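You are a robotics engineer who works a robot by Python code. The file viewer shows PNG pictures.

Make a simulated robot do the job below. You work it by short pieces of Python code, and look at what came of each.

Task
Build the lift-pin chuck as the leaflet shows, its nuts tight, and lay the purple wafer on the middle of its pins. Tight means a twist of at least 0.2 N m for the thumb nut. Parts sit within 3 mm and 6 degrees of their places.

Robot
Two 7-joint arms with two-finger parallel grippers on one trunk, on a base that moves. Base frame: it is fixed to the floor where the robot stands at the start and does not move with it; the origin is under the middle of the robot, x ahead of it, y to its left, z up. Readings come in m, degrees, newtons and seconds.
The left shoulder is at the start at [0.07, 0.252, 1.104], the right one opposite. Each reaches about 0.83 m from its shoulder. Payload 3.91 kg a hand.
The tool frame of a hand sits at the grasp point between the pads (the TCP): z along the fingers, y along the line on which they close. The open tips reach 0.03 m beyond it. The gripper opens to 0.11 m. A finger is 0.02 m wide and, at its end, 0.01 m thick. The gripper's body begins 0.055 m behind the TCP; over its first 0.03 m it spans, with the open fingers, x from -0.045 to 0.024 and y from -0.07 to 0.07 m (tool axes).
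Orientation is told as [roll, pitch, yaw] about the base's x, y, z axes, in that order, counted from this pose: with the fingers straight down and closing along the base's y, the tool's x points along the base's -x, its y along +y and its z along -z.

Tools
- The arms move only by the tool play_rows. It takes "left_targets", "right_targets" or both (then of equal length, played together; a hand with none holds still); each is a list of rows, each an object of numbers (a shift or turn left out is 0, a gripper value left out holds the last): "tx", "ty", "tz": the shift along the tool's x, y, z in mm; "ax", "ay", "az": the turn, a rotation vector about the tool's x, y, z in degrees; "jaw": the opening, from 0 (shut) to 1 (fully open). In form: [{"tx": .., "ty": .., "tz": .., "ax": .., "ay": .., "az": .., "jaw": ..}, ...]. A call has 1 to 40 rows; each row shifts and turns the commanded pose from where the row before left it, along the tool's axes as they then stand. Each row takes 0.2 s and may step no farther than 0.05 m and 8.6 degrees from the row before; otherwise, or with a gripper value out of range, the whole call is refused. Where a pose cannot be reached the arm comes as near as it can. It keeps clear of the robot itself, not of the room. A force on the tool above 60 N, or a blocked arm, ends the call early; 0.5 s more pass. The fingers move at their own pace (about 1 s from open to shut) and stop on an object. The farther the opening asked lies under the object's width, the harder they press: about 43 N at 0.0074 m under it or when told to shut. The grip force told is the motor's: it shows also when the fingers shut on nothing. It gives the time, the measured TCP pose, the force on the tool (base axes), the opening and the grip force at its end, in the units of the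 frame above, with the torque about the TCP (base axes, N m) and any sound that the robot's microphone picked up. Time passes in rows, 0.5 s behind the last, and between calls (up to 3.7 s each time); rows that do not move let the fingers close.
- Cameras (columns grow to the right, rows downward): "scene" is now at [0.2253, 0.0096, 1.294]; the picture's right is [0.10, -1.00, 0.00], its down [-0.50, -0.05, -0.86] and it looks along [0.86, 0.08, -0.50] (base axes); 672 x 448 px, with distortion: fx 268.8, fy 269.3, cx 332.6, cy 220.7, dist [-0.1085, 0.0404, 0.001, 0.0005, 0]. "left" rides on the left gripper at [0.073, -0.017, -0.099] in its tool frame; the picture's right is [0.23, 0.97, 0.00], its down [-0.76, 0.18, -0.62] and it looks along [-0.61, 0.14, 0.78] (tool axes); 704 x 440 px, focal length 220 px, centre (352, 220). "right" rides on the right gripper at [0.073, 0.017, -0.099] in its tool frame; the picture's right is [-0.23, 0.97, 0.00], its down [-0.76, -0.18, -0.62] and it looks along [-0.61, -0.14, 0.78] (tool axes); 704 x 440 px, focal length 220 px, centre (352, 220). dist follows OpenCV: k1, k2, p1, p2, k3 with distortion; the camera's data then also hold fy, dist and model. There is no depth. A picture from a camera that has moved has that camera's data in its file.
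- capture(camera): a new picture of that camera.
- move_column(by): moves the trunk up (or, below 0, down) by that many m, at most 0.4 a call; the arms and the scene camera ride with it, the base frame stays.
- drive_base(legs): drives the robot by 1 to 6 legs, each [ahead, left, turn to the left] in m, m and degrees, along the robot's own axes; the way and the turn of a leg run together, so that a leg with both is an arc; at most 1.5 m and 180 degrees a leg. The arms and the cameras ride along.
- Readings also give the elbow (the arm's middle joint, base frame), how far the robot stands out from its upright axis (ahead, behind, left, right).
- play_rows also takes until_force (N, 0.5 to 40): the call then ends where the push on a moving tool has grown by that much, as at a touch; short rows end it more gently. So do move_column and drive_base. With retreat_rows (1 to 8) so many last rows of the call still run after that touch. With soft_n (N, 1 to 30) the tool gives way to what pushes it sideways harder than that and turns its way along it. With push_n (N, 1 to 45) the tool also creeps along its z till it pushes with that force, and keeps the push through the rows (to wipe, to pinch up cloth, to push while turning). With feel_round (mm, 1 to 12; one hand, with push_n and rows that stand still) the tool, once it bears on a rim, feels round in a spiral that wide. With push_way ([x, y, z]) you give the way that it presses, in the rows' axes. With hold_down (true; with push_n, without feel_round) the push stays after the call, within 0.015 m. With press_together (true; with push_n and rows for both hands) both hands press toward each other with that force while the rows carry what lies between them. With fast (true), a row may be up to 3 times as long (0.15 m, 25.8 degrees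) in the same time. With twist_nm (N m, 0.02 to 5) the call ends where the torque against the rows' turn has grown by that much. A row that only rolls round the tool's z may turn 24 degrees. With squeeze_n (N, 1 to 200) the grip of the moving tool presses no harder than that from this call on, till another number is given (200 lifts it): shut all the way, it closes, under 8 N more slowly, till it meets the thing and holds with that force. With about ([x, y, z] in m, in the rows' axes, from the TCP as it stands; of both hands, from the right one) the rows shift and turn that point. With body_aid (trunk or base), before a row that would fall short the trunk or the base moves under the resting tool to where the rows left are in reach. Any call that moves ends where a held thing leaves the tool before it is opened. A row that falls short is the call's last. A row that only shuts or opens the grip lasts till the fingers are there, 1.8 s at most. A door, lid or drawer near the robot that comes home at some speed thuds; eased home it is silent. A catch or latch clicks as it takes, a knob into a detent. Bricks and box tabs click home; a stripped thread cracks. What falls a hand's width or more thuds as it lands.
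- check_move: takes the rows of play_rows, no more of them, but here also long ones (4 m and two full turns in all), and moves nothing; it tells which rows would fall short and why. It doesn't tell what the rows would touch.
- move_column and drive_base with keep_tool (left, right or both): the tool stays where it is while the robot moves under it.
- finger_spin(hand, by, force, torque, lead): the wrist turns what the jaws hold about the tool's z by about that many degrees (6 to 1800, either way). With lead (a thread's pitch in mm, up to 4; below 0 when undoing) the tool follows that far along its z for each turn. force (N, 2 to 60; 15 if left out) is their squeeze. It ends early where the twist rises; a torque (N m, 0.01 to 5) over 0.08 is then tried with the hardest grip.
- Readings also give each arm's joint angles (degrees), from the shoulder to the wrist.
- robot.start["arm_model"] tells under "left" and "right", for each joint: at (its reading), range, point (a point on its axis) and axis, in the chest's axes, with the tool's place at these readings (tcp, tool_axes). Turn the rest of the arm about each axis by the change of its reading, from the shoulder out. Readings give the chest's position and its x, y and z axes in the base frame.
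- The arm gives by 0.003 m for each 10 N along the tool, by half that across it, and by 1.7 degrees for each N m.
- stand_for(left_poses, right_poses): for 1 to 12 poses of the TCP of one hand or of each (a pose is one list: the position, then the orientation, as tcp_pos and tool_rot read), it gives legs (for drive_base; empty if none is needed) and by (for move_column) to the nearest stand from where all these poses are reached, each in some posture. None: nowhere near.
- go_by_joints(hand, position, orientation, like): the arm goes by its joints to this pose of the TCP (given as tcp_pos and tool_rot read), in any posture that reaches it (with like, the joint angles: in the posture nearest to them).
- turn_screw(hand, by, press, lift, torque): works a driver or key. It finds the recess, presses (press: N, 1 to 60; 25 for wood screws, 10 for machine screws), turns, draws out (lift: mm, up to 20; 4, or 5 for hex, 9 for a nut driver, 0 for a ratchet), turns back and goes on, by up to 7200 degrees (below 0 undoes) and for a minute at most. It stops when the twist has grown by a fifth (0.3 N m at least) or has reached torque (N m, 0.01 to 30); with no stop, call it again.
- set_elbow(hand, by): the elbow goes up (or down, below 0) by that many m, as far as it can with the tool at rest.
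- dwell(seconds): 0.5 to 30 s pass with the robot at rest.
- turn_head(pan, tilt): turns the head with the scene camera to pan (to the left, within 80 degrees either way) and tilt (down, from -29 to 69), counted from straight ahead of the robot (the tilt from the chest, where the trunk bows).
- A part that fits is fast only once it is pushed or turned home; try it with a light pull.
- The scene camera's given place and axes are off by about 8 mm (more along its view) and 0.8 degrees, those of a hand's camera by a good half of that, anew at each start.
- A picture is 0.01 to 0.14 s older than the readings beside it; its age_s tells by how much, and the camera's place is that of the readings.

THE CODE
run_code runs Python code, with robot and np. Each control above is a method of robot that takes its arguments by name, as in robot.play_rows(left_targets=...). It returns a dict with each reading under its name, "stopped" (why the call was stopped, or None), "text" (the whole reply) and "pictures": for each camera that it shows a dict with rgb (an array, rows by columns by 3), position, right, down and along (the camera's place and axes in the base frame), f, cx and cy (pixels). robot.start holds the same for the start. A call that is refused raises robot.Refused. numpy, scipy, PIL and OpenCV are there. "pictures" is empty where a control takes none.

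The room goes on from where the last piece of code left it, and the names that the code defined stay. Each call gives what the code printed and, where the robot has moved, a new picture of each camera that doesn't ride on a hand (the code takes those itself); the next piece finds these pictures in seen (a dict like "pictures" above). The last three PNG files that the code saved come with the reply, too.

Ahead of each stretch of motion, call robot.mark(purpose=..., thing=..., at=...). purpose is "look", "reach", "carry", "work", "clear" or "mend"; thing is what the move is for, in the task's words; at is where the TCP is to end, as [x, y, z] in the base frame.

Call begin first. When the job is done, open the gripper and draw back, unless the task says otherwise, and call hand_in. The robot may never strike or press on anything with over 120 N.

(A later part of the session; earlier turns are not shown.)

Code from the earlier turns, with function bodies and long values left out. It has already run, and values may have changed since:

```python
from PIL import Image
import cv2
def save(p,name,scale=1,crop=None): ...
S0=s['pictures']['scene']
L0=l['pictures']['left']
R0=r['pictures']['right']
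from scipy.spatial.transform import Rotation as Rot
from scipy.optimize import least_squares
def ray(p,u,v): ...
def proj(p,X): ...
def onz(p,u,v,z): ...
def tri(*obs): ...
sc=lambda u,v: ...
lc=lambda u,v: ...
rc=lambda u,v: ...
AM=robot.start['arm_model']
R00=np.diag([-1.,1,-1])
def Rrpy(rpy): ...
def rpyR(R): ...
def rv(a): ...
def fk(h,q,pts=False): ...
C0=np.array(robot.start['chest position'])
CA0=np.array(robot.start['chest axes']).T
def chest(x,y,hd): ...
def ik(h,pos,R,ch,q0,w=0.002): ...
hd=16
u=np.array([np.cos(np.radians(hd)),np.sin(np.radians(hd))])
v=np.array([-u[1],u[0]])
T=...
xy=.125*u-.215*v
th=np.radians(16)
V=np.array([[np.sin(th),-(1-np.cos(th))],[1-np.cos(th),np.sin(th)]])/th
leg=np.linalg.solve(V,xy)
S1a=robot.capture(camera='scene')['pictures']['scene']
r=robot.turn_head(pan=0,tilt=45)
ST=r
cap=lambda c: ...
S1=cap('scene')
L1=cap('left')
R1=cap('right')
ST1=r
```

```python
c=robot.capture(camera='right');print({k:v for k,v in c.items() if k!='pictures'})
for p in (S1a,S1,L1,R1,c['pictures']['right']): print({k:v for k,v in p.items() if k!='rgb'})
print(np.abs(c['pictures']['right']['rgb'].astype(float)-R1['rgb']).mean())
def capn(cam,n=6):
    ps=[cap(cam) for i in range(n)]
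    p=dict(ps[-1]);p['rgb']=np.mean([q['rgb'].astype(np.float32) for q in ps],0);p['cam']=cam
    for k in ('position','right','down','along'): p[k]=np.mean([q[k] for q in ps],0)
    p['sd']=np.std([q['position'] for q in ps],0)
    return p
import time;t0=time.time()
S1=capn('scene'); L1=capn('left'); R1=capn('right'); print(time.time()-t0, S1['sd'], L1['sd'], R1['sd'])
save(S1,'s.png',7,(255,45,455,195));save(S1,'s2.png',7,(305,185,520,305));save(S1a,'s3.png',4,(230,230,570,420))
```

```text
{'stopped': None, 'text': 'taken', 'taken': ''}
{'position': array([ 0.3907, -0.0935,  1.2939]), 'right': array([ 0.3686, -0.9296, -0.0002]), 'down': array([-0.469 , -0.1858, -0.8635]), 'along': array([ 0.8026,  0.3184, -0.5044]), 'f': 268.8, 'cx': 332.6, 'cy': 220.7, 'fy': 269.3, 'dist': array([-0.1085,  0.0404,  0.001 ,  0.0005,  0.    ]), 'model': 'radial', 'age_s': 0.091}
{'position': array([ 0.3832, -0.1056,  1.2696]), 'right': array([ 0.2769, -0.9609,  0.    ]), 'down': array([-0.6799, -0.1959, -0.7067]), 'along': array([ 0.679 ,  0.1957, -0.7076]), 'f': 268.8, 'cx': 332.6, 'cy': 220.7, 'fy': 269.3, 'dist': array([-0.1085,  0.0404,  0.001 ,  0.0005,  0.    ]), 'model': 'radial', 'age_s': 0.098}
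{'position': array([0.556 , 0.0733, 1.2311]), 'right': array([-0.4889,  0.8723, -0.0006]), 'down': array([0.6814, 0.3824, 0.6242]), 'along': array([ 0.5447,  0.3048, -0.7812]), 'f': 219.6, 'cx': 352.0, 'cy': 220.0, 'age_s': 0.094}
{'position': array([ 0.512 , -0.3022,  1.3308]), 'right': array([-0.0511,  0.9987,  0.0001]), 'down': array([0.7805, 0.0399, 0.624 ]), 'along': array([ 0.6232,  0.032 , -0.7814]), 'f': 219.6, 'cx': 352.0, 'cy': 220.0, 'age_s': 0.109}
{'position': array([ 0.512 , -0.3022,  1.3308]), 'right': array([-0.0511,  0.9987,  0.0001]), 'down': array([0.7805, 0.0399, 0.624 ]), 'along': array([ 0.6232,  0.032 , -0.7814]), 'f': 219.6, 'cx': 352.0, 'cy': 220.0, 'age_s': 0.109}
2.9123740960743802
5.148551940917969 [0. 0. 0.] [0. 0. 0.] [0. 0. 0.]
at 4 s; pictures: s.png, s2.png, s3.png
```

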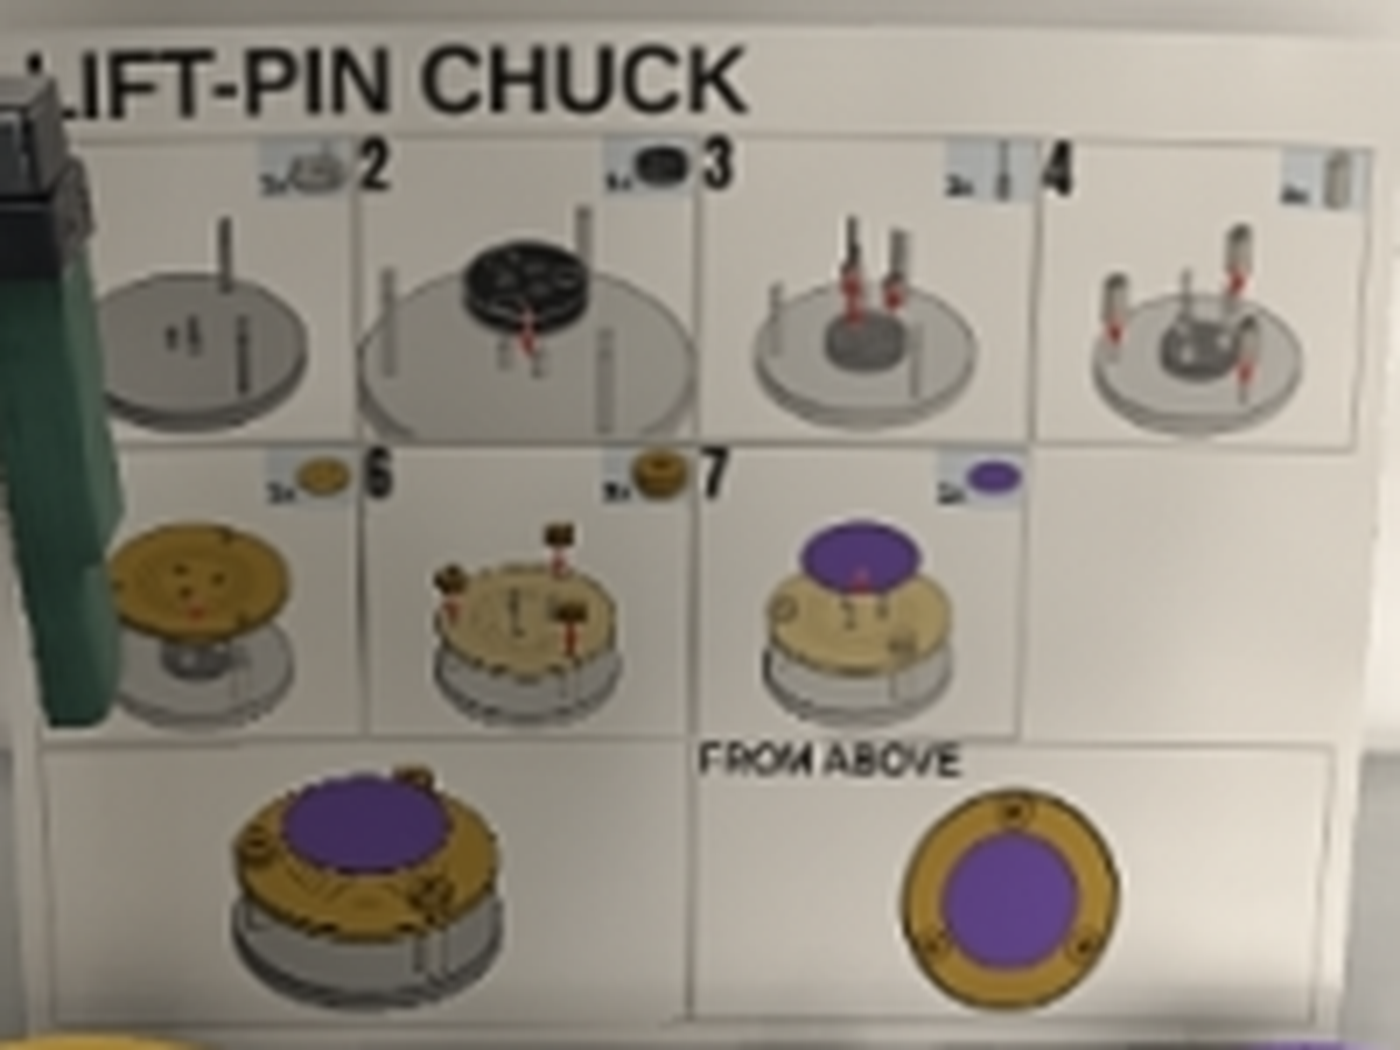

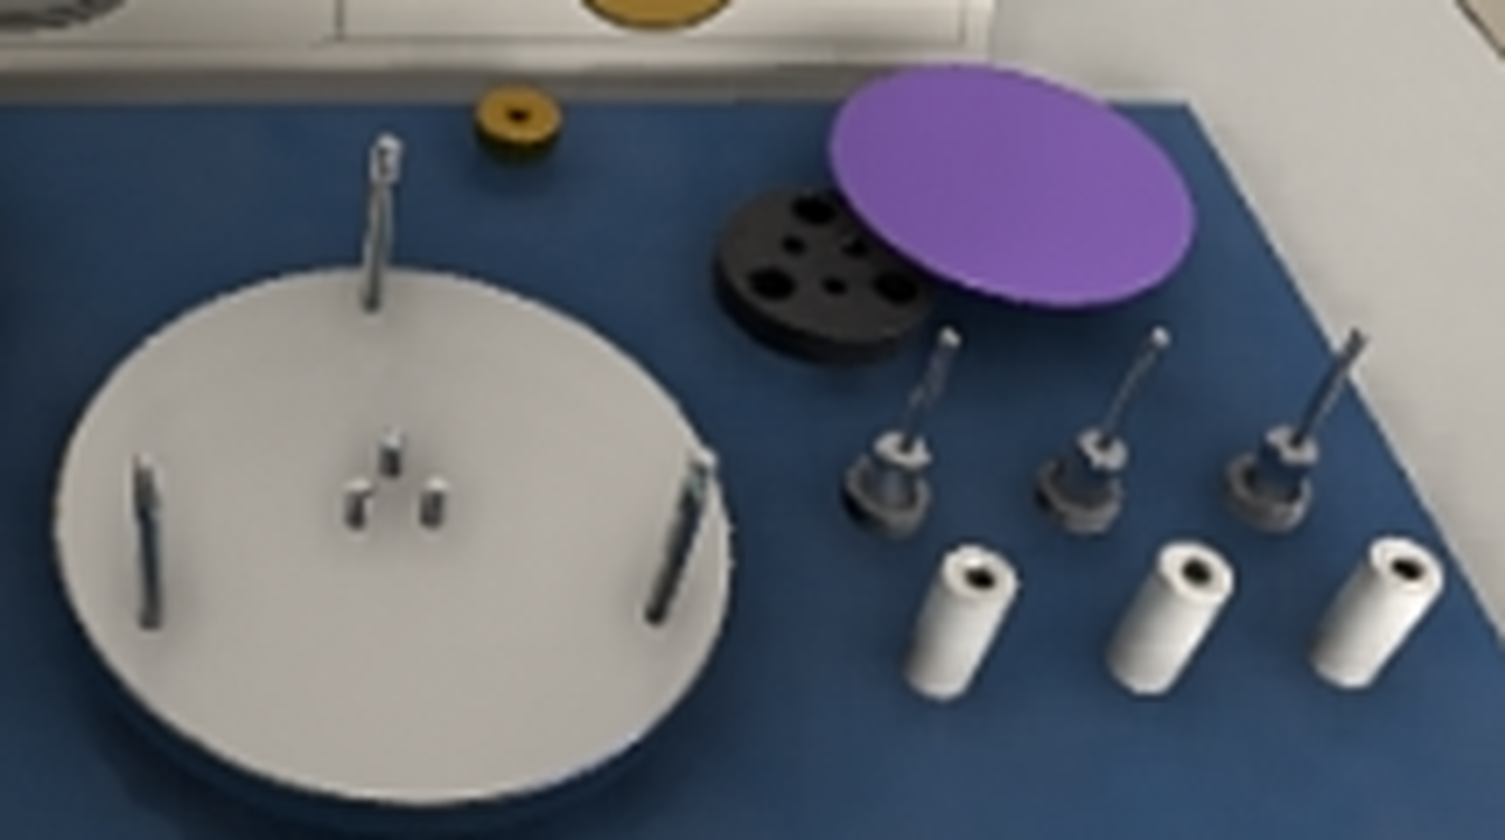

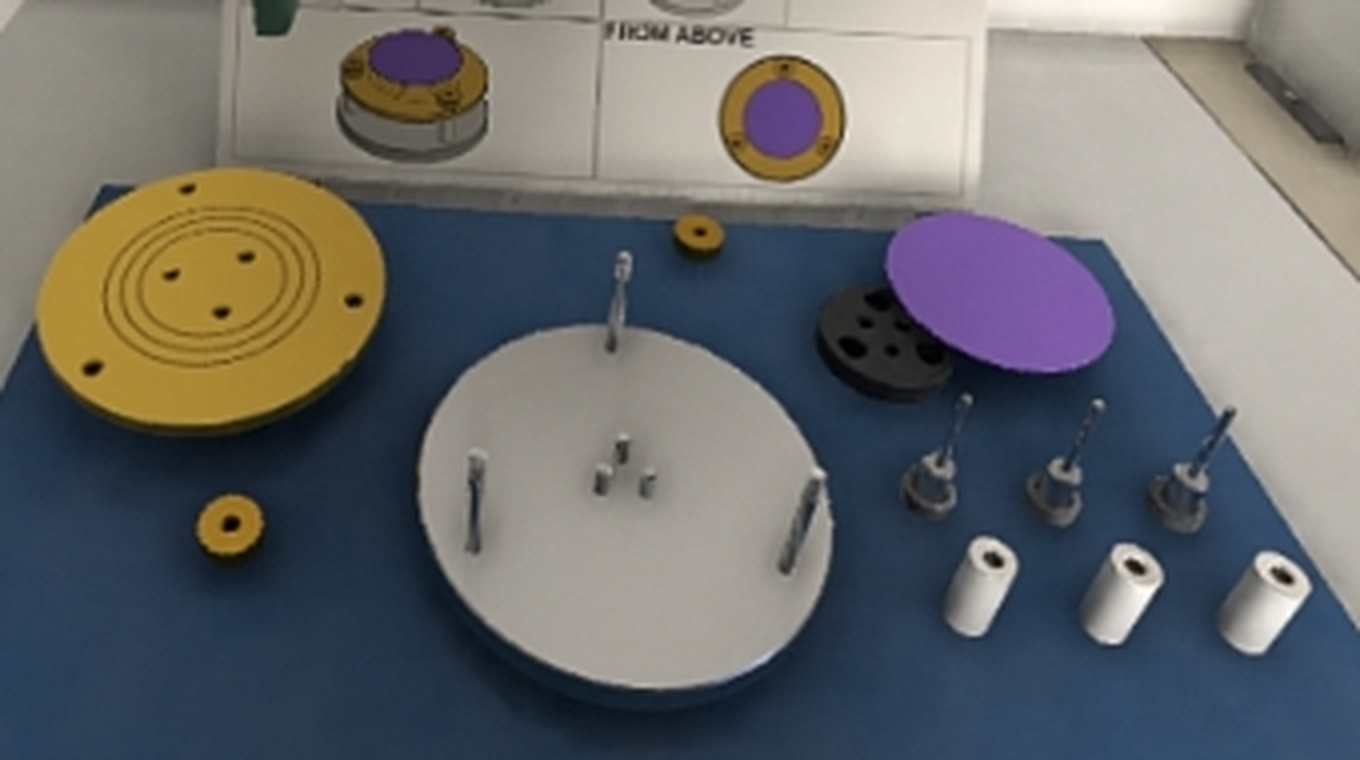

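```python
HD=16.1;RW=rv([0,0,np.radians(HD)])   # W frame: table aligned, mm
toW=lambda p:RW.T@np.array(p)*1000
toB=lambda p:[float(x) for x in RW@np.array(p,float)/1000]
def tcpW(st,h): return toW(st[h+'_tcp_pos']),RW.T@Rrpy(st[h+'_tool_rot'])
def orth(M):
    U,_,Vt=np.linalg.svd(M);return U@Vt
def camW(p): return toW(p['position']),RW.T@orth(np.array([p['right'],p['down'],p['along']]).T)
NOM={}
for h,ps in (('left',((L0,robot.start),(L1,ST1))),('right',((R0,robot.start),(R1,ST1)))):
    Rs=[tcpW(s,h)[1].T@camW(p)[1] for p,s in ps];print(Rs[0].T,np.degrees(Rot.from_matrix(Rs[0].T@Rs[1]).as_rotvec()))
    NOM[h]=(np.array([73.3,-17 if h=='left' else 17,-99.]),orth(sum(Rs)))
IM={}
def addim(name,p,cam,st,grp=1):
    d=dict(name=name,cam=cam,rgb=p['rgb'].astype(np.float32),st=st,grp=grp,raw={k:v for k,v in p.items() if k!='rgb'})
    d['ref']=camW(p) if cam=='scene' else tcpW(st,cam)
    IM[name]=d;return d
for n,p,c,s,g in (('S0',S0,'scene',robot.start,0),('L0',L0,'left',robot.start,0),('R0',R0,'right',robot.start,0),('S1',S1,'scene',ST1,1),('S1a',S1a,'scene',ST1,1),('L1',L1,'left',ST1,1),('R1',R1,'right',ST1,1)): addim(n,p,c,s,g)
P={};PR={}
def par(n,v,sd=None):
    P[n]=np.atleast_1d(np.array(v,float))
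    if sd is not None: PR[n]=(P[n].copy(),np.ones(len(P[n]))*sd)
    elif n in PR: del PR[n]
par('m_scene',[0]*6,[8,8,10,.8,.8,.8]);par('m_left',[0]*6,[4,4,5,.5,.5,.5]);par('m_right',[0]*6,[4,4,5,.5,.5,.5])
par('k_scene',[268.8,332.6,220.7],[1,1,1]);par('k_left',[219.6,351.5,219.5],[.5,.5,.5]);par('k_right',[219.6,351.5,219.5],[.5,.5,.5])
par('odo',[0,0,0],[5,5,.5])
def rd(a): return cv2.Rodrigues(np.radians(np.array(a,float)))[0]
def impar(n): par('d_'+n,[0]*6,[1.5]*3+[.1]*3 if IM[n]['cam']=='scene' else [.4]*3+[.08]*3)
for n in IM: impar(n)
def toolpose(n):
    d=IM[n];t,R=d['ref'];e=P['d_'+n];t=t+e[:3];R=rd(e[3:])@R
    if d['grp']==0:
        o=P['odo'];Q=rd([0,0,o[2]]);t=Q@t+[o[0],o[1],0];R=Q@R
    return t,R
def mount(c):
    m=P['m_'+c]
    if c=='scene': return m[:3],rd(m[3:])
    return NOM[c][0]+NOM[c][1]@m[:3],NOM[c][1]@rd(m[3:])
def pose(n):
    t,R=toolpose(n);a,B=mount(IM[n]['cam']);return t+R@a,R@B
def prjc(c,Y):
    z=np.maximum(Y[:,2],1);x=Y[:,0]/z;y=Y[:,1]/z;f,cx,cy=P['k_'+c];fy=f
    if c=='scene':
        k1,k2,p1,p2=-0.1085,0.0404,0.001,0.0005;r2=x*x+y*y;g=1+k1*r2+k2*r2*r2
        x,y=x*g+2*p1*x*y+p2*(r2+2*x*x),y*g+p1*(r2+2*y*y)+2*p2*x*y;fy=f*269.3/268.8
    return np.stack([cx+f*x,cy+fy*y],1)
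def prj(n,X):
    t,R=pose(n);return prjc(IM[n]['cam'],(np.atleast_2d(X)-t)@R)
def rayW(n,u,v):
    t,R=pose(n);c=IM[n]['cam'];f,cx,cy=P['k_'+c]
    p=dict(position=t,right=R[:,0],down=R[:,1],along=R[:,2],f=f,cx=cx,cy=cy)
    if c=='scene': p.update(fy=f*269.3/268.8,dist=S0['dist'])
    return ray(p,u,v)
def onzW(n,u,v,z):
    o,d=rayW(n,u,v);return o+d*(z-o[2])/d[2]
def triW(obs):
    A=np.zeros((3,3));b=np.zeros(3)
    for n,u,v in obs:
        o,d=rayW(n,u,v);M=np.eye(3)-np.outer(d,d);A+=M;b+=M@o
    return np.linalg.solve(A,b)
OB={}
def ob(n,x0,y0,s,**k):
    for q,(a,b) in k.items(): OB.setdefault(q,[]).append((n,x0+(a+.5)/s-.5,y0+(b+.5)/s-.5))
ob('S1',130,30,3,n1=(417,730),n2=(747,514),A=(306,635),B=(365,506),C=(496,574),a=(358,567),b=(413,550),c=(398,589),NL=(143,917),FL=(302,511),FR=(1034,509),s1=(944,712),s2=(1037,710),s3=(1128,708),p1=(932,610),p2=(1022,609),p3=(1106,610),bF=(685,595),bL=(589,730),bR=(806,727),tF=(690,527),tL=(586,663),tR=(826,662))
ob('S1',305,185,7,cL=(771,284),cF=(814,209),cR=(898,286),dN=(834,286),dL=(793,245),wF=(392,437),wL=(359,487),wR=(434,486))
ob('L1',0,0,2,n1=(653,139),n2=(371,333),A=(739,260),B=(690,397),C=(580,296),a=(696,330),b=(651,339),c=(663,297),FL=(748,418),FR=(84,293),p1=(85,95),bF=(417,249),bL=(495,93),bR=(274,30),tF=(372,270),tL=(452,93),tR=(176,18),cL=(254,221),cF=(238,259),cR=(193,207),dN=(222,213),dL=(245,237),wF=(395,153),wL=(403,127),wR=(372,119))
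ob('R1',0,0,2,n1=(1105,219),n2=(876,416),A=(1186,265),B=(1130,374),C=(1048,338),a=(1141,326),b=(1101,345),c=(1115,314),NL=(1314,31),NR=(629,216),FR=(702,453),s1=(799,291),s2=(747,303),s3=(698,315),p1=(809,348),p2=(757,359),p3=(708,369),bL=(998,244),tL=(1030,261),cL=(821,380))
ob('S0',250,110,4,n1=(301,763),n2=(558,518),NL=(44,1015),NR=(1172,795),FL=(56,570),FR=(832,484),A=(146,680),B=(153,549),C=(333,598),a=(174,607),b=(229,585),c=(230,624),s1=(833,660),s2=(918,646),s3=(997,632),p1=(793,567),p3=(950,543),tR=(722,615),bR=(704,700))
ob('L0',0,0,2,n1=(573,321),NL=(724,160),FL=(730,485),A=(667,386),B=(669,487),C=(557,438),a=(653,440),b=(621,454),c=(618,425),s1=(203,342),s2=(138,345),s3=(76,348),p1=(221,414),p3=(98,418),tR=(258,366),bR=(313,334))
ob('R0',0,0,2,n1=(1023,354),NL=(1149,205),NR=(656,432),A=(1109,373),B=(1099,448),s1=(789,457),s2=(754,471),s3=(719,485))
ob('S1a',230,230,4,n1=(230,523),n2=(700,232),A=(92,368),B=(187,188),C=(353,300),a=(170,274),b=(246,257),c=(221,312),s1=(993,559),s2=(1135,566),s3=(1282,575),FR=(1103,239),FL=(102,185))
for q in OB: par('x_'+q,triW(OB[q]))
def solve(names,fun,**kw):
    sz=[len(P[n]) for n in names];x0=np.concatenate([P[n] for n in names])
    def f(x):
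        i=0
        for n,s in zip(names,sz): P[n]=x[i:i+s].copy();i+=s
        return np.concatenate([fun()]+[(P[n]-PR[n][0])/PR[n][1] for n in names if n in PR])
    s=least_squares(f,x0,x_scale='jac',**kw);f(s.x);return s
def fpts(): return np.concatenate([(prj(n,P['x_'+q])[0]-[a,b])/.4 for q in OB for n,a,b in OB[q]])
s=solve(list(P),fpts,max_nfev=15,loss='soft_l1',f_scale=2);print(np.std(fpts())*.4)
for n in P: print(n,P[n].round(2))
```

```text
[[ 0.2257  0.9742  0.    ]
 [-0.7631  0.1768 -0.6216]
 [-0.6055  0.1403  0.7834]] [-0.0941  0.0719 -0.1082]
[[-0.2277  0.9737  0.    ]
 [-0.7623 -0.1782 -0.6222]
 [-0.6058 -0.1417  0.7829]] [-0.035   0.0436 -0.0805]
0.2243641781436331
m_scene [2.49 9.98 5.76 0.93 0.05 0.2 ]
m_left [ 1.08 -1.52 -0.21  0.01  0.11 -0.12]
m_right [ 0.26  2.7  -1.88 -0.39 -0.46 -0.12]
k_scene [268.62 332.63 220.76]
k_left [219.52 351.54 219.51]
k_right [219.54 351.56 219.42]
odo [ 1.95  0.92 -0.09]
d_S0 [ 0.27  0.25  0.02 -0.    0.02 -0.05]
d_L0 [-0.07 -0.02 -0.02  0.01  0.02  0.01]
d_R0 [ 0.06  0.01  0.15  0.02 -0.05  0.01]
d_S1 [-0.29 -0.15  0.21  0.01 -0.02  0.04]
d_S1a [ 0.09 -0.22 -0.47  0.01 -0.    0.01]
d_L1 [ 0.05  0.05  0.02 -0.   -0.03 -0.01]
d_R1 [-0.04 -0.03 -0.12 -0.04  0.04 -0.01]
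x_n1 [ 583.32 -108.24  903.14]
x_n2 [ 760.48 -305.68  903.07]
x_A [634.66 -39.11 921.77]
x_B [748.78 -48.41 922.12]
x_C [ 684.25 -142.4   921.09]
x_a [690.38 -56.81 921.87]
x_b [705.14 -88.34 921.68]
x_c [671.71 -85.14 921.18]
x_NL [484.4   11.63 887.92]
x_FL [779.32  12.21 892.07]
x_FR [ 785.23 -526.66  887.72]
x_s1 [ 577.35 -382.99  924.58]
x_s2 [ 576.8  -432.25  925.71]
x_s3 [ 577.2  -482.38  925.42]
x_p1 [ 625.52 -382.67  949.88]
x_p2 [ 624.76 -432.73  950.81]
x_p3 [ 624.71 -481.59  950.2 ]
x_bF [ 683.72 -258.36  903.9 ]
x_bL [ 582.   -199.64  906.42]
x_bR [ 582.05 -314.25  906.24]
x_tF [ 680.12 -256.3   960.72]
x_tL [ 581.8  -200.07  960.3 ]
x_tR [ 582.15 -315.12  960.38]
x_cL [ 692.18 -366.06  901.05]
x_cF [ 721.34 -385.35  902.14]
x_cR [ 690.99 -401.41  901.52]
x_dN [ 690.22 -383.21  902.48]
x_dL [ 703.75 -374.09  903.33]
x_wF [ 624.33 -255.96  917.08]
x_wL [ 609.13 -247.81  918.43]
x_wR [ 609.49 -264.95  917.68]
x_NR [ 485.58 -524.81  888.52]
at 4 s; pictures: none, as the robot has not moved
```

```python
from scipy.ndimage import map_coordinates,gaussian_filter1d
def cdir(a): a=np.radians(a);return np.array([np.cos(a),np.sin(a)])
w=triW([('S1',130+958/3,30+544/3),('L1',130/2,238/2),('R1',763/2,415/2),('S0',250+778/4,110+518/4)]);print('wafer',w)
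par('mat',[634,-257,889,0,150,269]);par('plate',[689,-76.7,921.5,76]);par('plate_h',[145,66,20.3,3,2.5]);par('wafer',[*w,50])
par('base',[615,-257,906,76]);par('car',[701.5,-384,901.5,30]);par('car_h',[-2,20.3,10,6,3]);par('nut',[903,12.5,2.5]);par('nut1',[583.3,-108.2]);par('nut2',[760.5,-305.7])
par('sp',[925.3,8,3]);par('pin',[950.3,2,909,6]);par('stud',[0,66,960.4,2.5]);par('dowel',[10,918,2.5])
for i in (1,2,3): par('sp%d'%i,P['x_s%d'%i][:2]);par('pin%d'%i,P['x_p%d'%i][:2])
FE={}
def circ(name,fn,own,bias,n=48,win=2.5,inner=False):
    def g(s,c):
        x,y,z,r=fn();return np.stack([x+r*np.cos(s),y+r*np.sin(s),z+0*s],1)
    FE[name]=dict(g=g,s=np.arange(n)*2*np.pi/n,own=own,bias=bias,win=win,inner=inner)
    if 'b_'+bias not in P: par('b_'+bias,0,.15)
def sil(name,fn,own,bias,n=8,win=2):
    for sg in (1,-1):
        def g(s,c,sg=sg):
            x,y,z0,z1,r=fn();d=c[:2]-[x,y];a=np.arctan2(d[1],d[0])+sg*np.arccos(min(r/np.linalg.norm(d),1))
            return np.stack([x+r*np.cos(a)+0*s,y+r*np.sin(a)+0*s,z0+(z1-z0)*(s if sg==1 else 1-s)],1)
        FE[name+'+-'[sg<0]]=dict(g=g,s=(np.arange(n)+.5)/n,own=own,bias=bias,win=win,inner=False)
    if 'b_'+bias not in P: par('b_'+bias,0,.15)
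def matc(k):
    x,y,z,a,hx,hy=P['mat'];sx,sy=((1,1),(-1,1),(-1,-1),(1,-1))[k%4];return np.r_[[x,y]+cdir(a)*sx*hx+cdir(a+90)*sy*hy,z]
for k in (0,2,3):
    FE['mat%d'%k]=dict(g=lambda s,c,k=k:matc(k)+s[:,None]*(matc(k+1)-matc(k)),s=np.linspace(.04,.96,24),own='mat',bias='mat',win=3,inner=False)
par('b_mat',0,.15)
circ('plate',lambda:P['plate'],'plate','gold',72);circ('wafer',lambda:P['wafer'],'wafer','waf',60);circ('base',lambda:P['base'],'base','base',72);circ('car',lambda:P['car'],'car','car',40)
def studxy(k): return P['base'][:2]+P['stud'][1]*cdir(P['stud'][0]+120*k)
def dowxy(k): return P['base'][:2]+P['dowel'][0]*cdir(P['stud'][0]+120*k)
for k in range(3):
    circ('plH%d'%k,lambda k=k:(*(P['plate'][:2]+P['plate_h'][1]*cdir(P['plate_h'][0]+120*k)),P['plate'][2],P['plate_h'][3]),'plate','goldh',12,1.5,True)
    circ('plh%d'%k,lambda k=k:(*(P['plate'][:2]+P['plate_h'][2]*cdir(P['plate_h'][0]+60+120*k)),P['plate'][2],P['plate_h'][4]),'plate','goldh',12,1.5,True)
    circ('caH%d'%k,lambda k=k:(*(P['car'][:2]+P['car_h'][1]*cdir(P['car_h'][0]+120*k)),P['car'][2],P['car_h'][3]),'car','carh',16,1.5,True)
    circ('cah%d'%k,lambda k=k:(*(P['car'][:2]+P['car_h'][2]*cdir(P['car_h'][0]+60+120*k)),P['car'][2],P['car_h'][4]),'car','carh',12,1.5,True)
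    n='sp%d'%(k+1)
    circ(n+'h',lambda n=n:(*P[n],P['sp'][0],P['sp'][2]),n,'sph',12,1.3,True)
    circ(n+'b',lambda n=n:(*P[n],P['mat'][2],P['sp'][1]),n,'sp',16,2)
    sil(n+'s',lambda n=n:(*P[n],P['mat'][2],P['sp'][0],P['sp'][1]),n,'sp')
for n in ('nut1','nut2'):
    circ(n,lambda n=n:(*P[n],P['nut'][0],P['nut'][1]),n,'gold',32,2);circ(n+'h',lambda n=n:(*P[n],P['nut'][0],P['nut'][2]),n,'goldh',12,1.5,True)
SOL=dict(plate=lambda:[(*P['plate'][:2],P['plate'][2]-8,P['plate'][2],P['plate'][3])],wafer=lambda:[(*P['wafer'][:2],P['wafer'][2]-2,P['wafer'][2],P['wafer'][3])],
 base=lambda:[(*P['base'][:2],P['mat'][2],P['base'][2],P['base'][3])]+[(*studxy(k),P['base'][2],P['stud'][2],3) for k in range(3)],car=lambda:[(*P['car'][:2],P['mat'][2],P['car'][2],P['car'][3])])
for i in '123':
    SOL['sp'+i]=lambda i=i:[(*P['sp'+i],P['mat'][2],P['sp'][0],P['sp'][1])]
    SOL['pin'+i]=lambda i=i:[(*P['pin'+i],P['mat'][2],P['pin'][0],P['pin'][1]),(*P['pin'+i],P['mat'][2],P['pin'][2],P['pin'][3])]
for n in ('nut1','nut2'): SOL[n]=lambda n=n:[(*P[n],P['mat'][2],P['nut'][0],P['nut'][1])]
PRES=set(SOL)|{'mat'}
for n in IM: IM[n]['pres']=set(PRES)
def hidden(X,c,own,pres):
    H=np.zeros(len(X),bool);D=c-X
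    for o in pres:
        if o not in SOL: continue
        for j,(x,y,z0,z1,r) in enumerate(SOL[o]()):
            if o==own and (j==0 or o!='base'): r-=.3;z1-=.2
            else: r+=2.5;z1+=1.5
            t0=np.clip((z0-X[:,2])/D[:,2],0,1);t1=np.clip((z1-X[:,2])/D[:,2],0,1)
            E=X[:,:2]-[x,y];t=np.clip(-(E*D[:,:2]).sum(1)/(D[:,:2]**2).sum(1),t0,t1)
            H|=(t1>t0)&(np.linalg.norm(E+t[:,None]*D[:,:2],axis=1)<r)
    return H
BODY=dict(left=[(68,290),(100,255),(130,230),(175,240),(515,293),(560,365),(610,440),(0,440),(0,380),(72,315)],right=[(122,345),(168,278),(500,230),(540,225),(582,285),(570,300),(690,440),(45,440)])
def gmask(n):
    d=IM[n];M=np.zeros(d['rgb'].shape[:2],np.uint8)
    for h in ('left','right'):
        t,R=tcpW(d['st'],h);w=d['st'][h+'_gripper_width']*500
        bx=[((-11,11),(s*w,s*(w+15)),(-55,0)) for s in (1,-1)]+[((-10,10),(s*w,s*(w+11)),(0,30)) for s in (1,-1)]
        if d['cam']==h: cv2.fillPoly(M,[np.array(BODY[h])],1)
        else: bx+=[((-45,25),(-70,70),(-240,-55)),((0,100),(-40,40),(-150,-85))]
        for b in bx:
            X=np.array([[x,y,z] for x in b[0] for y in b[1] for z in b[2]])@R.T+t
            ct,cR=pose(n)
            if ((X-ct)@cR)[:,2].min()<15: continue
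            cv2.fillConvexPoly(M,cv2.convexHull(np.clip(prj(n,X),-3000,3000).round().astype(np.int32)),1)
    for poly in d.get('hide',[]): cv2.fillPoly(M,[np.array(poly,np.int32)],1)
    return cv2.dilate(M,np.ones((9,9),np.uint8))
ED={}
def measure(n,mul=1,only=None):
    d=IM[n];im=d['rgb'];M=gmask(n);c,cR=pose(n);out=[];Hh,Ww=M.shape
    for fn,f in FE.items():
        if f['own'] not in d['pres'] or (only and f['own'] not in only) or fn in d.get('skip',()) or f['own'] in d.get('skip',()): continue
        s=f['s'];X=f['g'](s,c);p=prj(n,X);t=prj(n,f['g'](s+1e-3,c))-p;t/=np.linalg.norm(t,axis=1)[:,None]+1e-12;N=np.stack([-t[:,1],t[:,0]],1)
        ok=(p[:,0]>4)&(p[:,0]<Ww-5)&(p[:,1]>4)&(p[:,1]<Hh-5)&(((X-c)@cR)[:,2]>20)&~hidden(X,c,f['own'],d['pres'])
        if 'sel' in f: ok&=f['sel'](s,c)
        ok[ok]&=M[p[ok,1].round().astype(int),p[ok,0].round().astype(int)]==0
        if ok.sum()<2: continue
        s,p,N,t=s[ok],p[ok],N[ok],t[ok];w=f['win']*mul;k=np.arange(-w-1,w+1.01,.125)
        pr=0
        for o in ((0,) if f['inner'] else (-.7,0,.7)):
            Q=p[:,None]+k[None,:,None]*N[:,None]+o*t[:,None]
            pr=pr+np.stack([map_coordinates(im[...,ch],[Q[...,1],Q[...,0]],order=1,mode='nearest') for ch in range(3)],-1)/(1 if f['inner'] else 3)
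        G=gaussian_filter1d(pr,4.5,axis=1,order=1,mode='nearest')*8
        g=np.linalg.norm(G,axis=2)
        if f['inner']: g=g*(G.sum(2)>0)
        sc_=g*(np.abs(k)<=w)*np.exp(-.5*(k/w)**2);j=sc_.argmax(1);ar=np.arange(len(j))
        for _ in range(4):
            j=np.clip(j,1,len(k)-2);j=j+np.stack([g[ar,j-1],g[ar,j],g[ar,j+1]]).argmax(0)-1
        good=(np.abs(k[j])<w)&(g[ar,j]>6)
        if good.sum()>1: out.append((fn,s[good],(p+k[j][:,None]*N)[good],N[good]))
    ED[n]=out
def fedge(ns):
    r=[]
    for n in ns:
        if not ED[n]: continue
        t,R=pose(n);E=ED[n]
        X=np.concatenate([FE[e[0]]['g'](e[1],t) for e in E]);q=np.concatenate([e[2] for e in E]);N=np.concatenate([e[3] for e in E])
        b=np.concatenate([np.full(len(e[1]),P['b_'+FE[e[0]]['bias']][0]) for e in E])
        r.append((((prjc(IM[n]['cam'],(X-t)@R)-q)*N).sum(1)+b)/.35)
    r=np.concatenate(r);return np.sign(r)*np.sqrt(2*np.log1p(r*r/2))
def draw(n,fn,scale=2,crop=None,extra=None,pts=True,model=True,gam=1):
    d=IM[n];im=d['rgb'];x0,y0,x1,y1=crop or (0,0,im.shape[1],im.shape[0])
    I=np.clip(cv2.resize(255*(im[y0:y1,x0:x1]/255)**gam,None,fx=scale,fy=scale,interpolation=cv2.INTER_CUBIC),0,255).astype(np.uint8).copy();c=pose(n)[0]
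    tf=lambda p:tuple(int(v) for v in np.clip(((p-[x0,y0]+.5)*scale-.5)*16,-1e6,1e6).round())
    if model:
        for f in FE.values():
            if f['own'] in d['pres']:
                X=f['g'](f['s'],c)
                for p in prj(n,X)[~hidden(X,c,f['own'],d['pres'])]: cv2.circle(I,tf(p),20,(255,0,0),-1,cv2.LINE_AA,4)
    if pts and model:
        for e in ED.get(n,[]):
            for p in e[2]: cv2.circle(I,tf(p),14,(0,255,0),-1,cv2.LINE_AA,4)
    if extra is not None:
        for p in prj(n,extra): cv2.circle(I,tf(p),16,(255,0,255),-1,cv2.LINE_AA,4)
    if fn: Image.fromarray(I).save(fn)
    return I
GEO=['mat','plate','plate_h','wafer','base','car','car_h','nut','nut1','nut2','sp','sp1','sp2','sp3']
for g in GEO: PR[g]=(P[g].copy(),np.full(len(P[g]),10.))
CAL=['m_scene','m_left','m_right','k_scene','k_left','k_right','odo']
ns=list(IM)
for it,mul in enumerate((2,1,1)):
    for n in ns: measure(n,mul)
    solve(GEO+([] if it==0 else CAL+['d_'+n for n in ns]+[b for b in P if b[:2]=='b_']),lambda:fedge(ns),max_nfev=12);r=fedge(ns);print(len(r),r.std())
for n in P:
    if n[:2]!='x_': print(n,P[n].round(2))
draw('L1','l.png',3.5,(0,0,400,220));draw('S1','s.png',4.5,(205,180,525,320));draw('R1','r.png',4.5,(310,80,620,240))
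```

```text
wafer [ 717.3555 -437.7333  914.4601]
3567 0.8653274163660116
3581 0.5999960239757465
3586 0.5927938397243052
m_scene [ 0.86 10.84  4.77  1.02  0.08  0.17]
m_left [ 1.04 -1.71 -1.06 -0.08  0.11 -0.08]
m_right [ 0.07  2.7  -1.7  -0.36 -0.37 -0.06]
k_scene [269.2  331.98 221.15]
k_left [219.41 351.3  219.22]
k_right [219.8  351.32 219.17]
odo [ 2.47  0.98 -0.05]
d_S0 [-0.3  -0.16 -0.48 -0.02  0.02  0.  ]
d_L0 [-0.18 -0.12 -0.73 -0.02 -0.   -0.03]
d_R0 [ 0.22  0.14 -0.12  0.   -0.01 -0.  ]
d_S1 [ 0.06  0.13  0.06  0.01 -0.03 -0.  ]
d_S1a [ 0.12  0.07  0.02  0.01  0.01 -0.01]
d_L1 [0.12 0.17 0.72 0.02 0.   0.03]
d_R1 [-0.16 -0.2   0.14 -0.02  0.01 -0.  ]
mat [ 632.07 -256.31  890.11    0.17  152.69  269.57]
plate [689.59 -76.45 922.43  78.15]
plate_h [145.19  66.14  20.04   3.75   3.59]
wafer [ 721.8  -438.3   915.29   50.01]
base [ 615.18 -256.74  906.06   79.71]
car [ 701.63 -383.85  902.21   30.21]
car_h [-3.57 19.89  9.85  5.95  3.2 ]
nut [904.55  12.28   3.32]
nut1 [ 583.62 -107.77]
nut2 [ 761.05 -305.48]
sp [925.66   8.38   3.1 ]
pin [950.3   2.  909.    6. ]
stud [  0.   66.  960.4   2.5]
dowel [ 10.  918.    2.5]
sp1 [ 577.25 -382.15]
pin1 [ 625.52 -382.67]
sp2 [ 577.4  -432.11]
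pin2 [ 624.76 -432.73]
sp3 [ 577.66 -482.3 ]
pin3 [ 624.71 -481.59]
b_mat [-0.09]
b_gold [0.]
b_waf [0.09]
b_base [0.06]
b_car [-0.11]
b_goldh [-0.06]
b_carh [-0.03]
b_sph [-0.03]
b_sp [-0.38]
at 4 s; pictures: l.png, s.png, r.png
```

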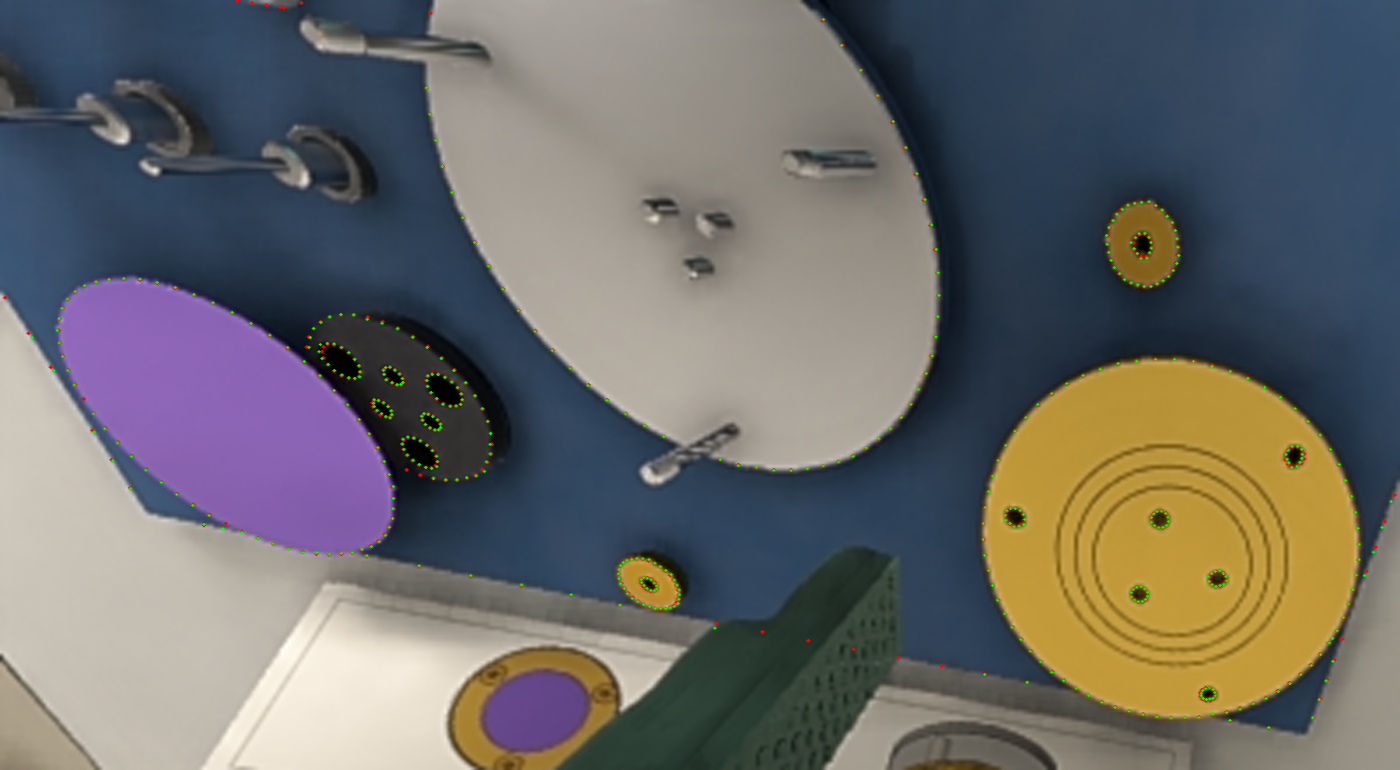

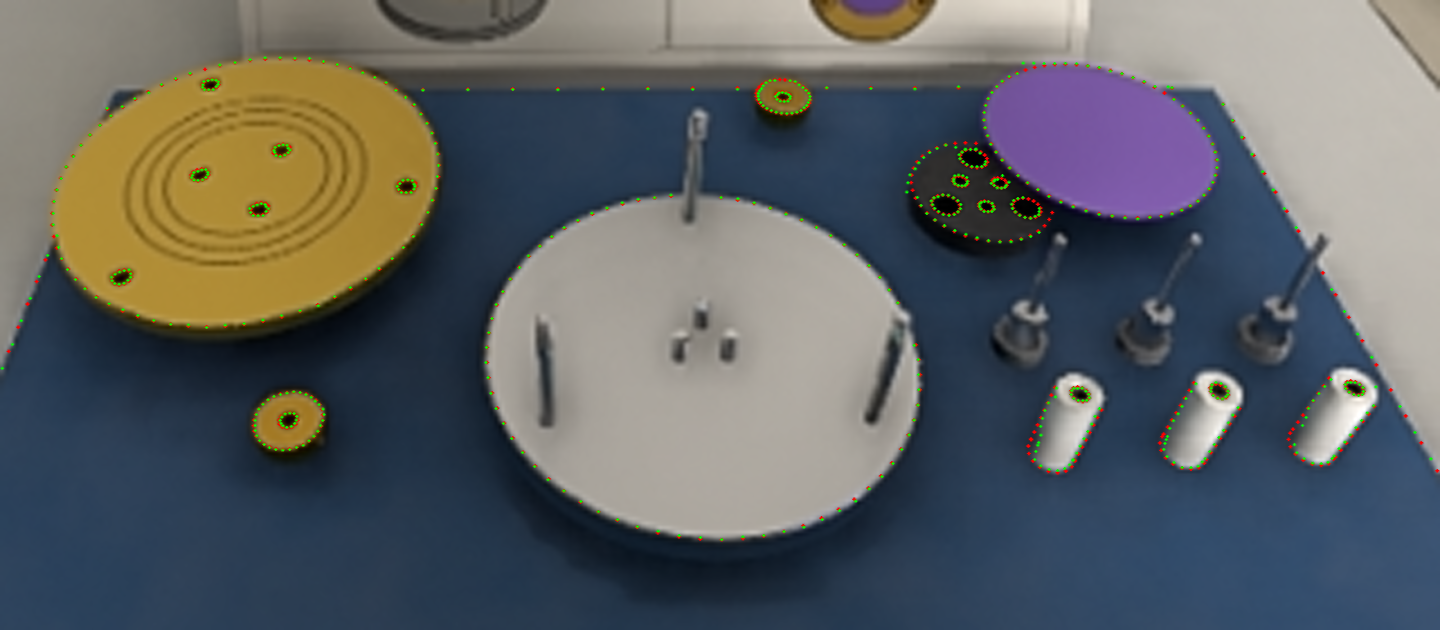

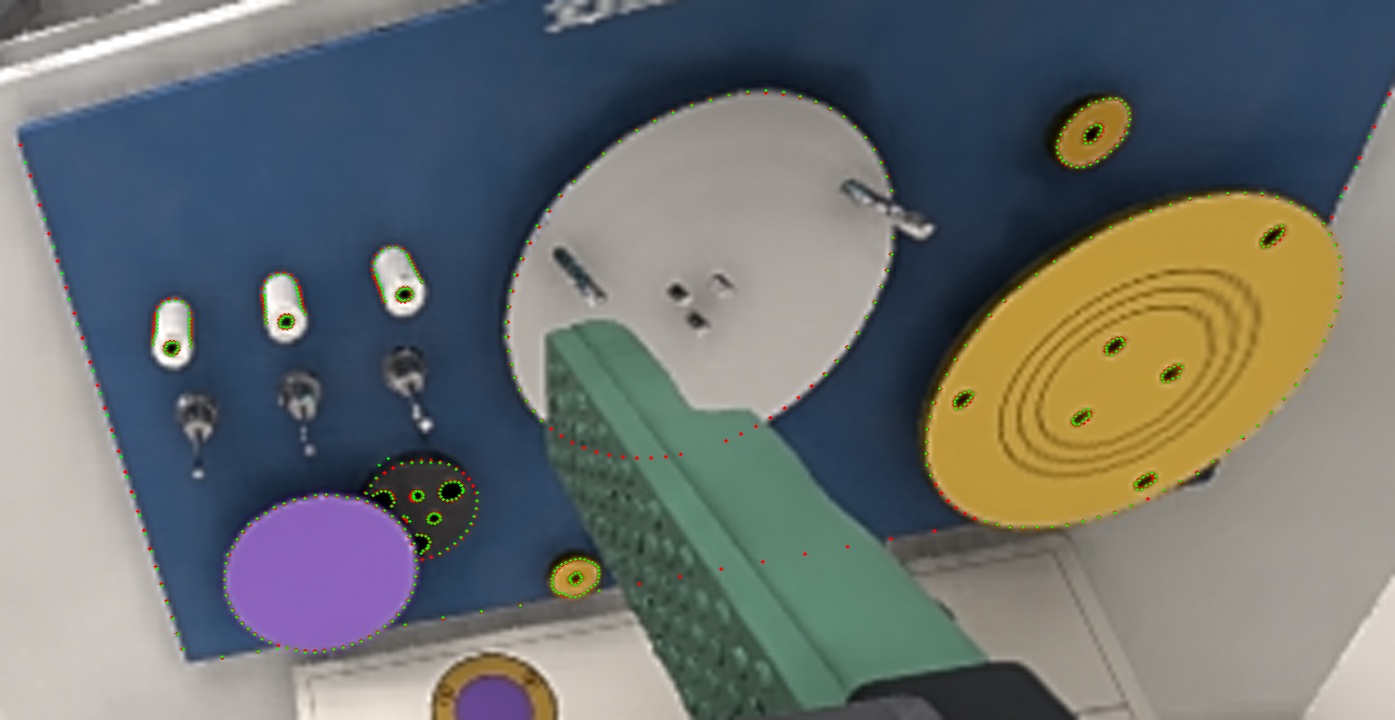

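```python
from scipy.interpolate import PchipInterpolator
def Ryaw(a): return rd([0,0,a])@R00
def yawof(R): M=R@R00.T;return np.degrees(np.arctan2(M[1,0],M[0,0]))
def chs(st): return np.array(st['chest position']),np.array(st['chest axes']).T
def ikW(h,p,yaw,q0=None): return ik(h,toB(p),RW@Ryaw(yaw),chs(ST),ST[h+'_joint angles'] if q0 is None else q0)
def fkW(h,q,st=None):
    c,A=chs(st or ST);p,R=fk(h,q);return toW(c+A@p),RW.T@A@R
def show(r,hs=('right',)):
    print('t',r['t'],'stopped',r['stopped'],{k:v for k,v in r.items() if k not in robot.start and k not in ('pictures',)})
    for h in hs:
        t,R=tcpW(r,h);print(h,t.round(2),rpyR(R).round(2),'F',(RW.T@r[h+'_wrist_force']).round(1),'M',(RW.T@r[h+'_moment']).round(2),'w',r[h+'_gripper_width'],'g',r[h+'_grip_force'],'q',r[h+'_joint angles'])
def torows(poses,jaws=None):
    rows=[]
    for i in range(1,len(poses)):
        (p0,R0_),(p1,R1_)=poses[i-1],poses[i];d=R0_.T@(p1-p0);a=np.degrees(Rot.from_matrix(R0_.T@R1_).as_rotvec())
        row=dict(zip(('tx','ty','tz','ax','ay','az'),[float(x) for x in np.r_[d,a]]))
        if jaws is not None and jaws[i] is not None: row['jaw']=float(np.clip(jaws[i]/110,0,1))
        rows.append(row)
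    return rows
def path(start,wps,vmax=30,wmax=8,n=None,nmin=3):
    # wps: (pos, yaw or R); eased, shape-keeping spline
    p0,R0_=start;ys=[yawof(R0_)];K=[np.r_[p0,ys[0],np.degrees(Rot.from_matrix(R0_@Ryaw(ys[0]).T).as_rotvec())]]
    for p,o in wps:
        R=Ryaw(o) if np.isscalar(o) else o;y=yawof(R);y=ys[-1]+(y-ys[-1]+180)%360-180;ys.append(y)
        K.append(np.r_[p,y,np.degrees(Rot.from_matrix(R@Ryaw(y).T).as_rotvec())])
    K=np.array(K);D=np.diff(K,axis=0);L=np.r_[0,np.cumsum(np.maximum(np.linalg.norm(D[:,:3],axis=1)/vmax,np.linalg.norm(D[:,3:],axis=1)/wmax)+1e-6)]
    f=PchipInterpolator(L/L[-1],K);m=n or max(nmin,int(np.ceil(L[-1])))
    while True:
        w=np.minimum(1,np.minimum(np.arange(m)+.7,np.arange(m)[::-1]+.7)/2.5);s=np.r_[0,np.cumsum(w)]/w.sum();Q=f(np.clip(s,0,1));D=np.diff(Q,axis=0)
        if n or (np.linalg.norm(D[:,:3],axis=1).max()<=vmax*1.05 and np.linalg.norm(D[:,3:],axis=1).max()<=wmax*1.04): break
        m+=1
    return [(q[:3],rd(q[4:])@Ryaw(q[3])) for q in Q]
LOG=[];CMD={h:tcpW(ST,h) for h in ('left','right')}
def done(r,hs,quiet=False):
    global ST;ST=r;LOG.append(r)
    if not quiet: show(r,hs)
    return r
def go(h,wps,jaw=None,jaw_from=1,vmax=30,n=None,nmin=3,still=0,**kw):
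    ps=path(CMD[h],wps,vmax,n=n,nmin=nmin);ps+=[ps[-1]]*still;J=[None]*len(ps)
    if jaw is not None: J[min(jaw_from,len(ps)-1)]=jaw
    r=robot.play_rows(**{h+'_targets':torows(ps,J)},**kw);done(r,(h,))
    free=r['stopped'] is None and not any(k in kw for k in ('push_n','soft_n'))
    CMD[h]=ps[-1] if free else tcpW(r,h)
    print('  rows',len(ps)-1,'off aim',(tcpW(r,h)[0]-ps[-1][0]).round(2));return r
def mark(p,th,at): robot.mark(purpose=p,thing=th,at=toB(at))
def shot(name,cam,n=4):
    d=addim(name,capn(cam,n),cam,ST);d['pres']=set(PRES);impar(name);d['cmd']=dict(CMD);return d
qa,e=ikW('right',[680,-384,1075],-69.6,[126,28,-97,84,-84,86,-55]);print(qa,e)
q0=np.array(ST['right_joint angles'])
for s in np.linspace(0,1,9):
    q=q0+(qa-q0)*s;p,R=fkW('right',q);c,A=chs(ST);print(p.round(),R[:,2].round(2),toW(c+A@fk('right',q,True)[3]).round())
print('leaflet',triW([('S1',130+950/3,30+493/3),('L1',187/2,333/2),('R1',750/2,456/2)]),triW([('S1',130+963/3,30+107/3),('S0',280+1150/8,120+138/8)]),triW([('S1',130+953/3,30+238/3),('L1',50/2,560/2)]))
print(pose('S1')[0],toW(ST['chest position']))
```

```text
[141.9412  31.4285 -96.1718  83.7797 -71.5943  97.6425 -57.8514] 1.398183421031131e-05
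[ 483. -449. 1233.] [-0. -0. -1.] [ 262. -657. 1364.]
[ 485. -562. 1245.] [ 0.13  0.17 -0.98] [ 202. -719. 1314.]
[ 484. -647. 1213.] [ 0.22  0.35 -0.91] [ 175. -764. 1239.]
[ 504. -683. 1153.] [ 0.23  0.51 -0.83] [ 190. -788. 1161.]
[ 548. -662. 1095.] [ 0.16  0.63 -0.76] [ 241. -790. 1101.]
[ 599. -597. 1060.] [ 0.03  0.66 -0.75] [ 315. -770. 1075.]
[ 639. -511. 1049.] [-0.08  0.56 -0.82] [ 391. -730. 1090.]
[ 663. -433. 1055.] [-0.11  0.34 -0.94] [ 448. -674. 1141.]
[ 680. -384. 1075.] [ 0.  0. -1.] [ 473. -607. 1215.]
leaflet [ 804.6815 -465.2674  888.7817] [ 922.7853 -450.4867 1125.0673] [ 897.6741 -456.9993 1046.574 ]
[ 334.6533 -208.4549 1258.6217] [ 177.4604 -207.3446 1113.3   ]
at 4 s; pictures: none, as the robot has not moved
```

```python
tgt=[695,-384,1050];qa,e=ikW('right',tgt,-69.6,qa)
mark('reach','black pin carrier',[701.6,-383.9,922])
r=robot.go_by_joints(hand='right',position=toB(tgt),orientation=[0,0,-69.6+HD],like=[float(x) for x in qa]);done(r,('right','left'));print(r['text'])
CMD['right']=(np.array(tgt,float),Ryaw(-69.6))
shot('R2','right');shot('S2','scene')
def locate(n,wide=3):
    for mul in (wide,1.5,1):
        measure(n,mul);solve(['d_'+n],lambda:fedge([n]),max_nfev=15)
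    r=fedge([n]);print(n,'d',P['d_'+n].round(2),len(r),r.std().round(2))
locate('R2');locate('S2');draw('R2','r.png',2,model=False)
```

```text
t 9.5 stopped None {}
right [ 695.78 -383.7  1049.7 ] [  0.1  -0.1 -69.8] F [-0.5  0.   0.5] M [-0.02  0.01 -0.02] w 0.1099 g 0.1 q [137.5, 30.5, -94.4, 81.3, -75.4, 97.0, -59.3]
left [ 627.78  -67.23 1129.6 ] [-0.  -0.1  0. ] F [-0.5 -0.3  0.4] M [-0.01  0.03  0.01] w 0.11 g 0.1 q [132.6, 27.7, -70.4, 89.5, -77.4, 115.3, -113.3]
t: 9.5
left_tcp_pos: [0.6218, 0.1095, 1.1296]
left_tool_rot: [0.0, -0.1, 16.1]
left_wrist_force: [-0.4, -0.4, 0.4]
left_moment: [-0.02, 0.03, 0.01]
left_gripper_width: 0.11
left_grip_force: 0.1
left_joint angles: [132.6, 27.7, -70.4, 89.5, -77.4, 115.3, -113.3]
left_elbow: [0.4227, 0.3002, 1.1805]
right_tcp_pos: [0.7749, -0.1757, 1.0497]
right_tool_rot: [0.1, -0.1, -53.7]
right_wrist_force: [-0.5, -0.1, 0.5]
right_moment: [-0.02, 0.0, -0.02]
right_gripper_width: 0.1099
right_grip_force: 0.1
right_joint angles: [137.5, 30.5, -94.4, 81.3, -75.4, 97.0, -59.3]
right_elbow: [0.6306, -0.4432, 1.1958]
trunk travel left (down, up): [-0.368, 0.146]
robot x, y, heading: [0.177, -0.1615, 16.3]
stands out: [0.641, 0.302, 0.458, 0.465]
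chest position: [0.2279, -0.1499, 1.1135]
chest axes: [[0.8363, 0.2414, -0.4923], [-0.2773, 0.9608, -0.0001], [0.4729, 0.1366, 0.8704]]
head pan, tilt: [0.0, 45.0]
R2 d [ 2.92 -2.72  0.75 -0.07 -0.11  0.06] 320 0.78
S2 d [-0.05  0.2   0.09  0.01 -0.04 -0.02] 620 0.57
at 9 s; pictures: scene, r.png
```

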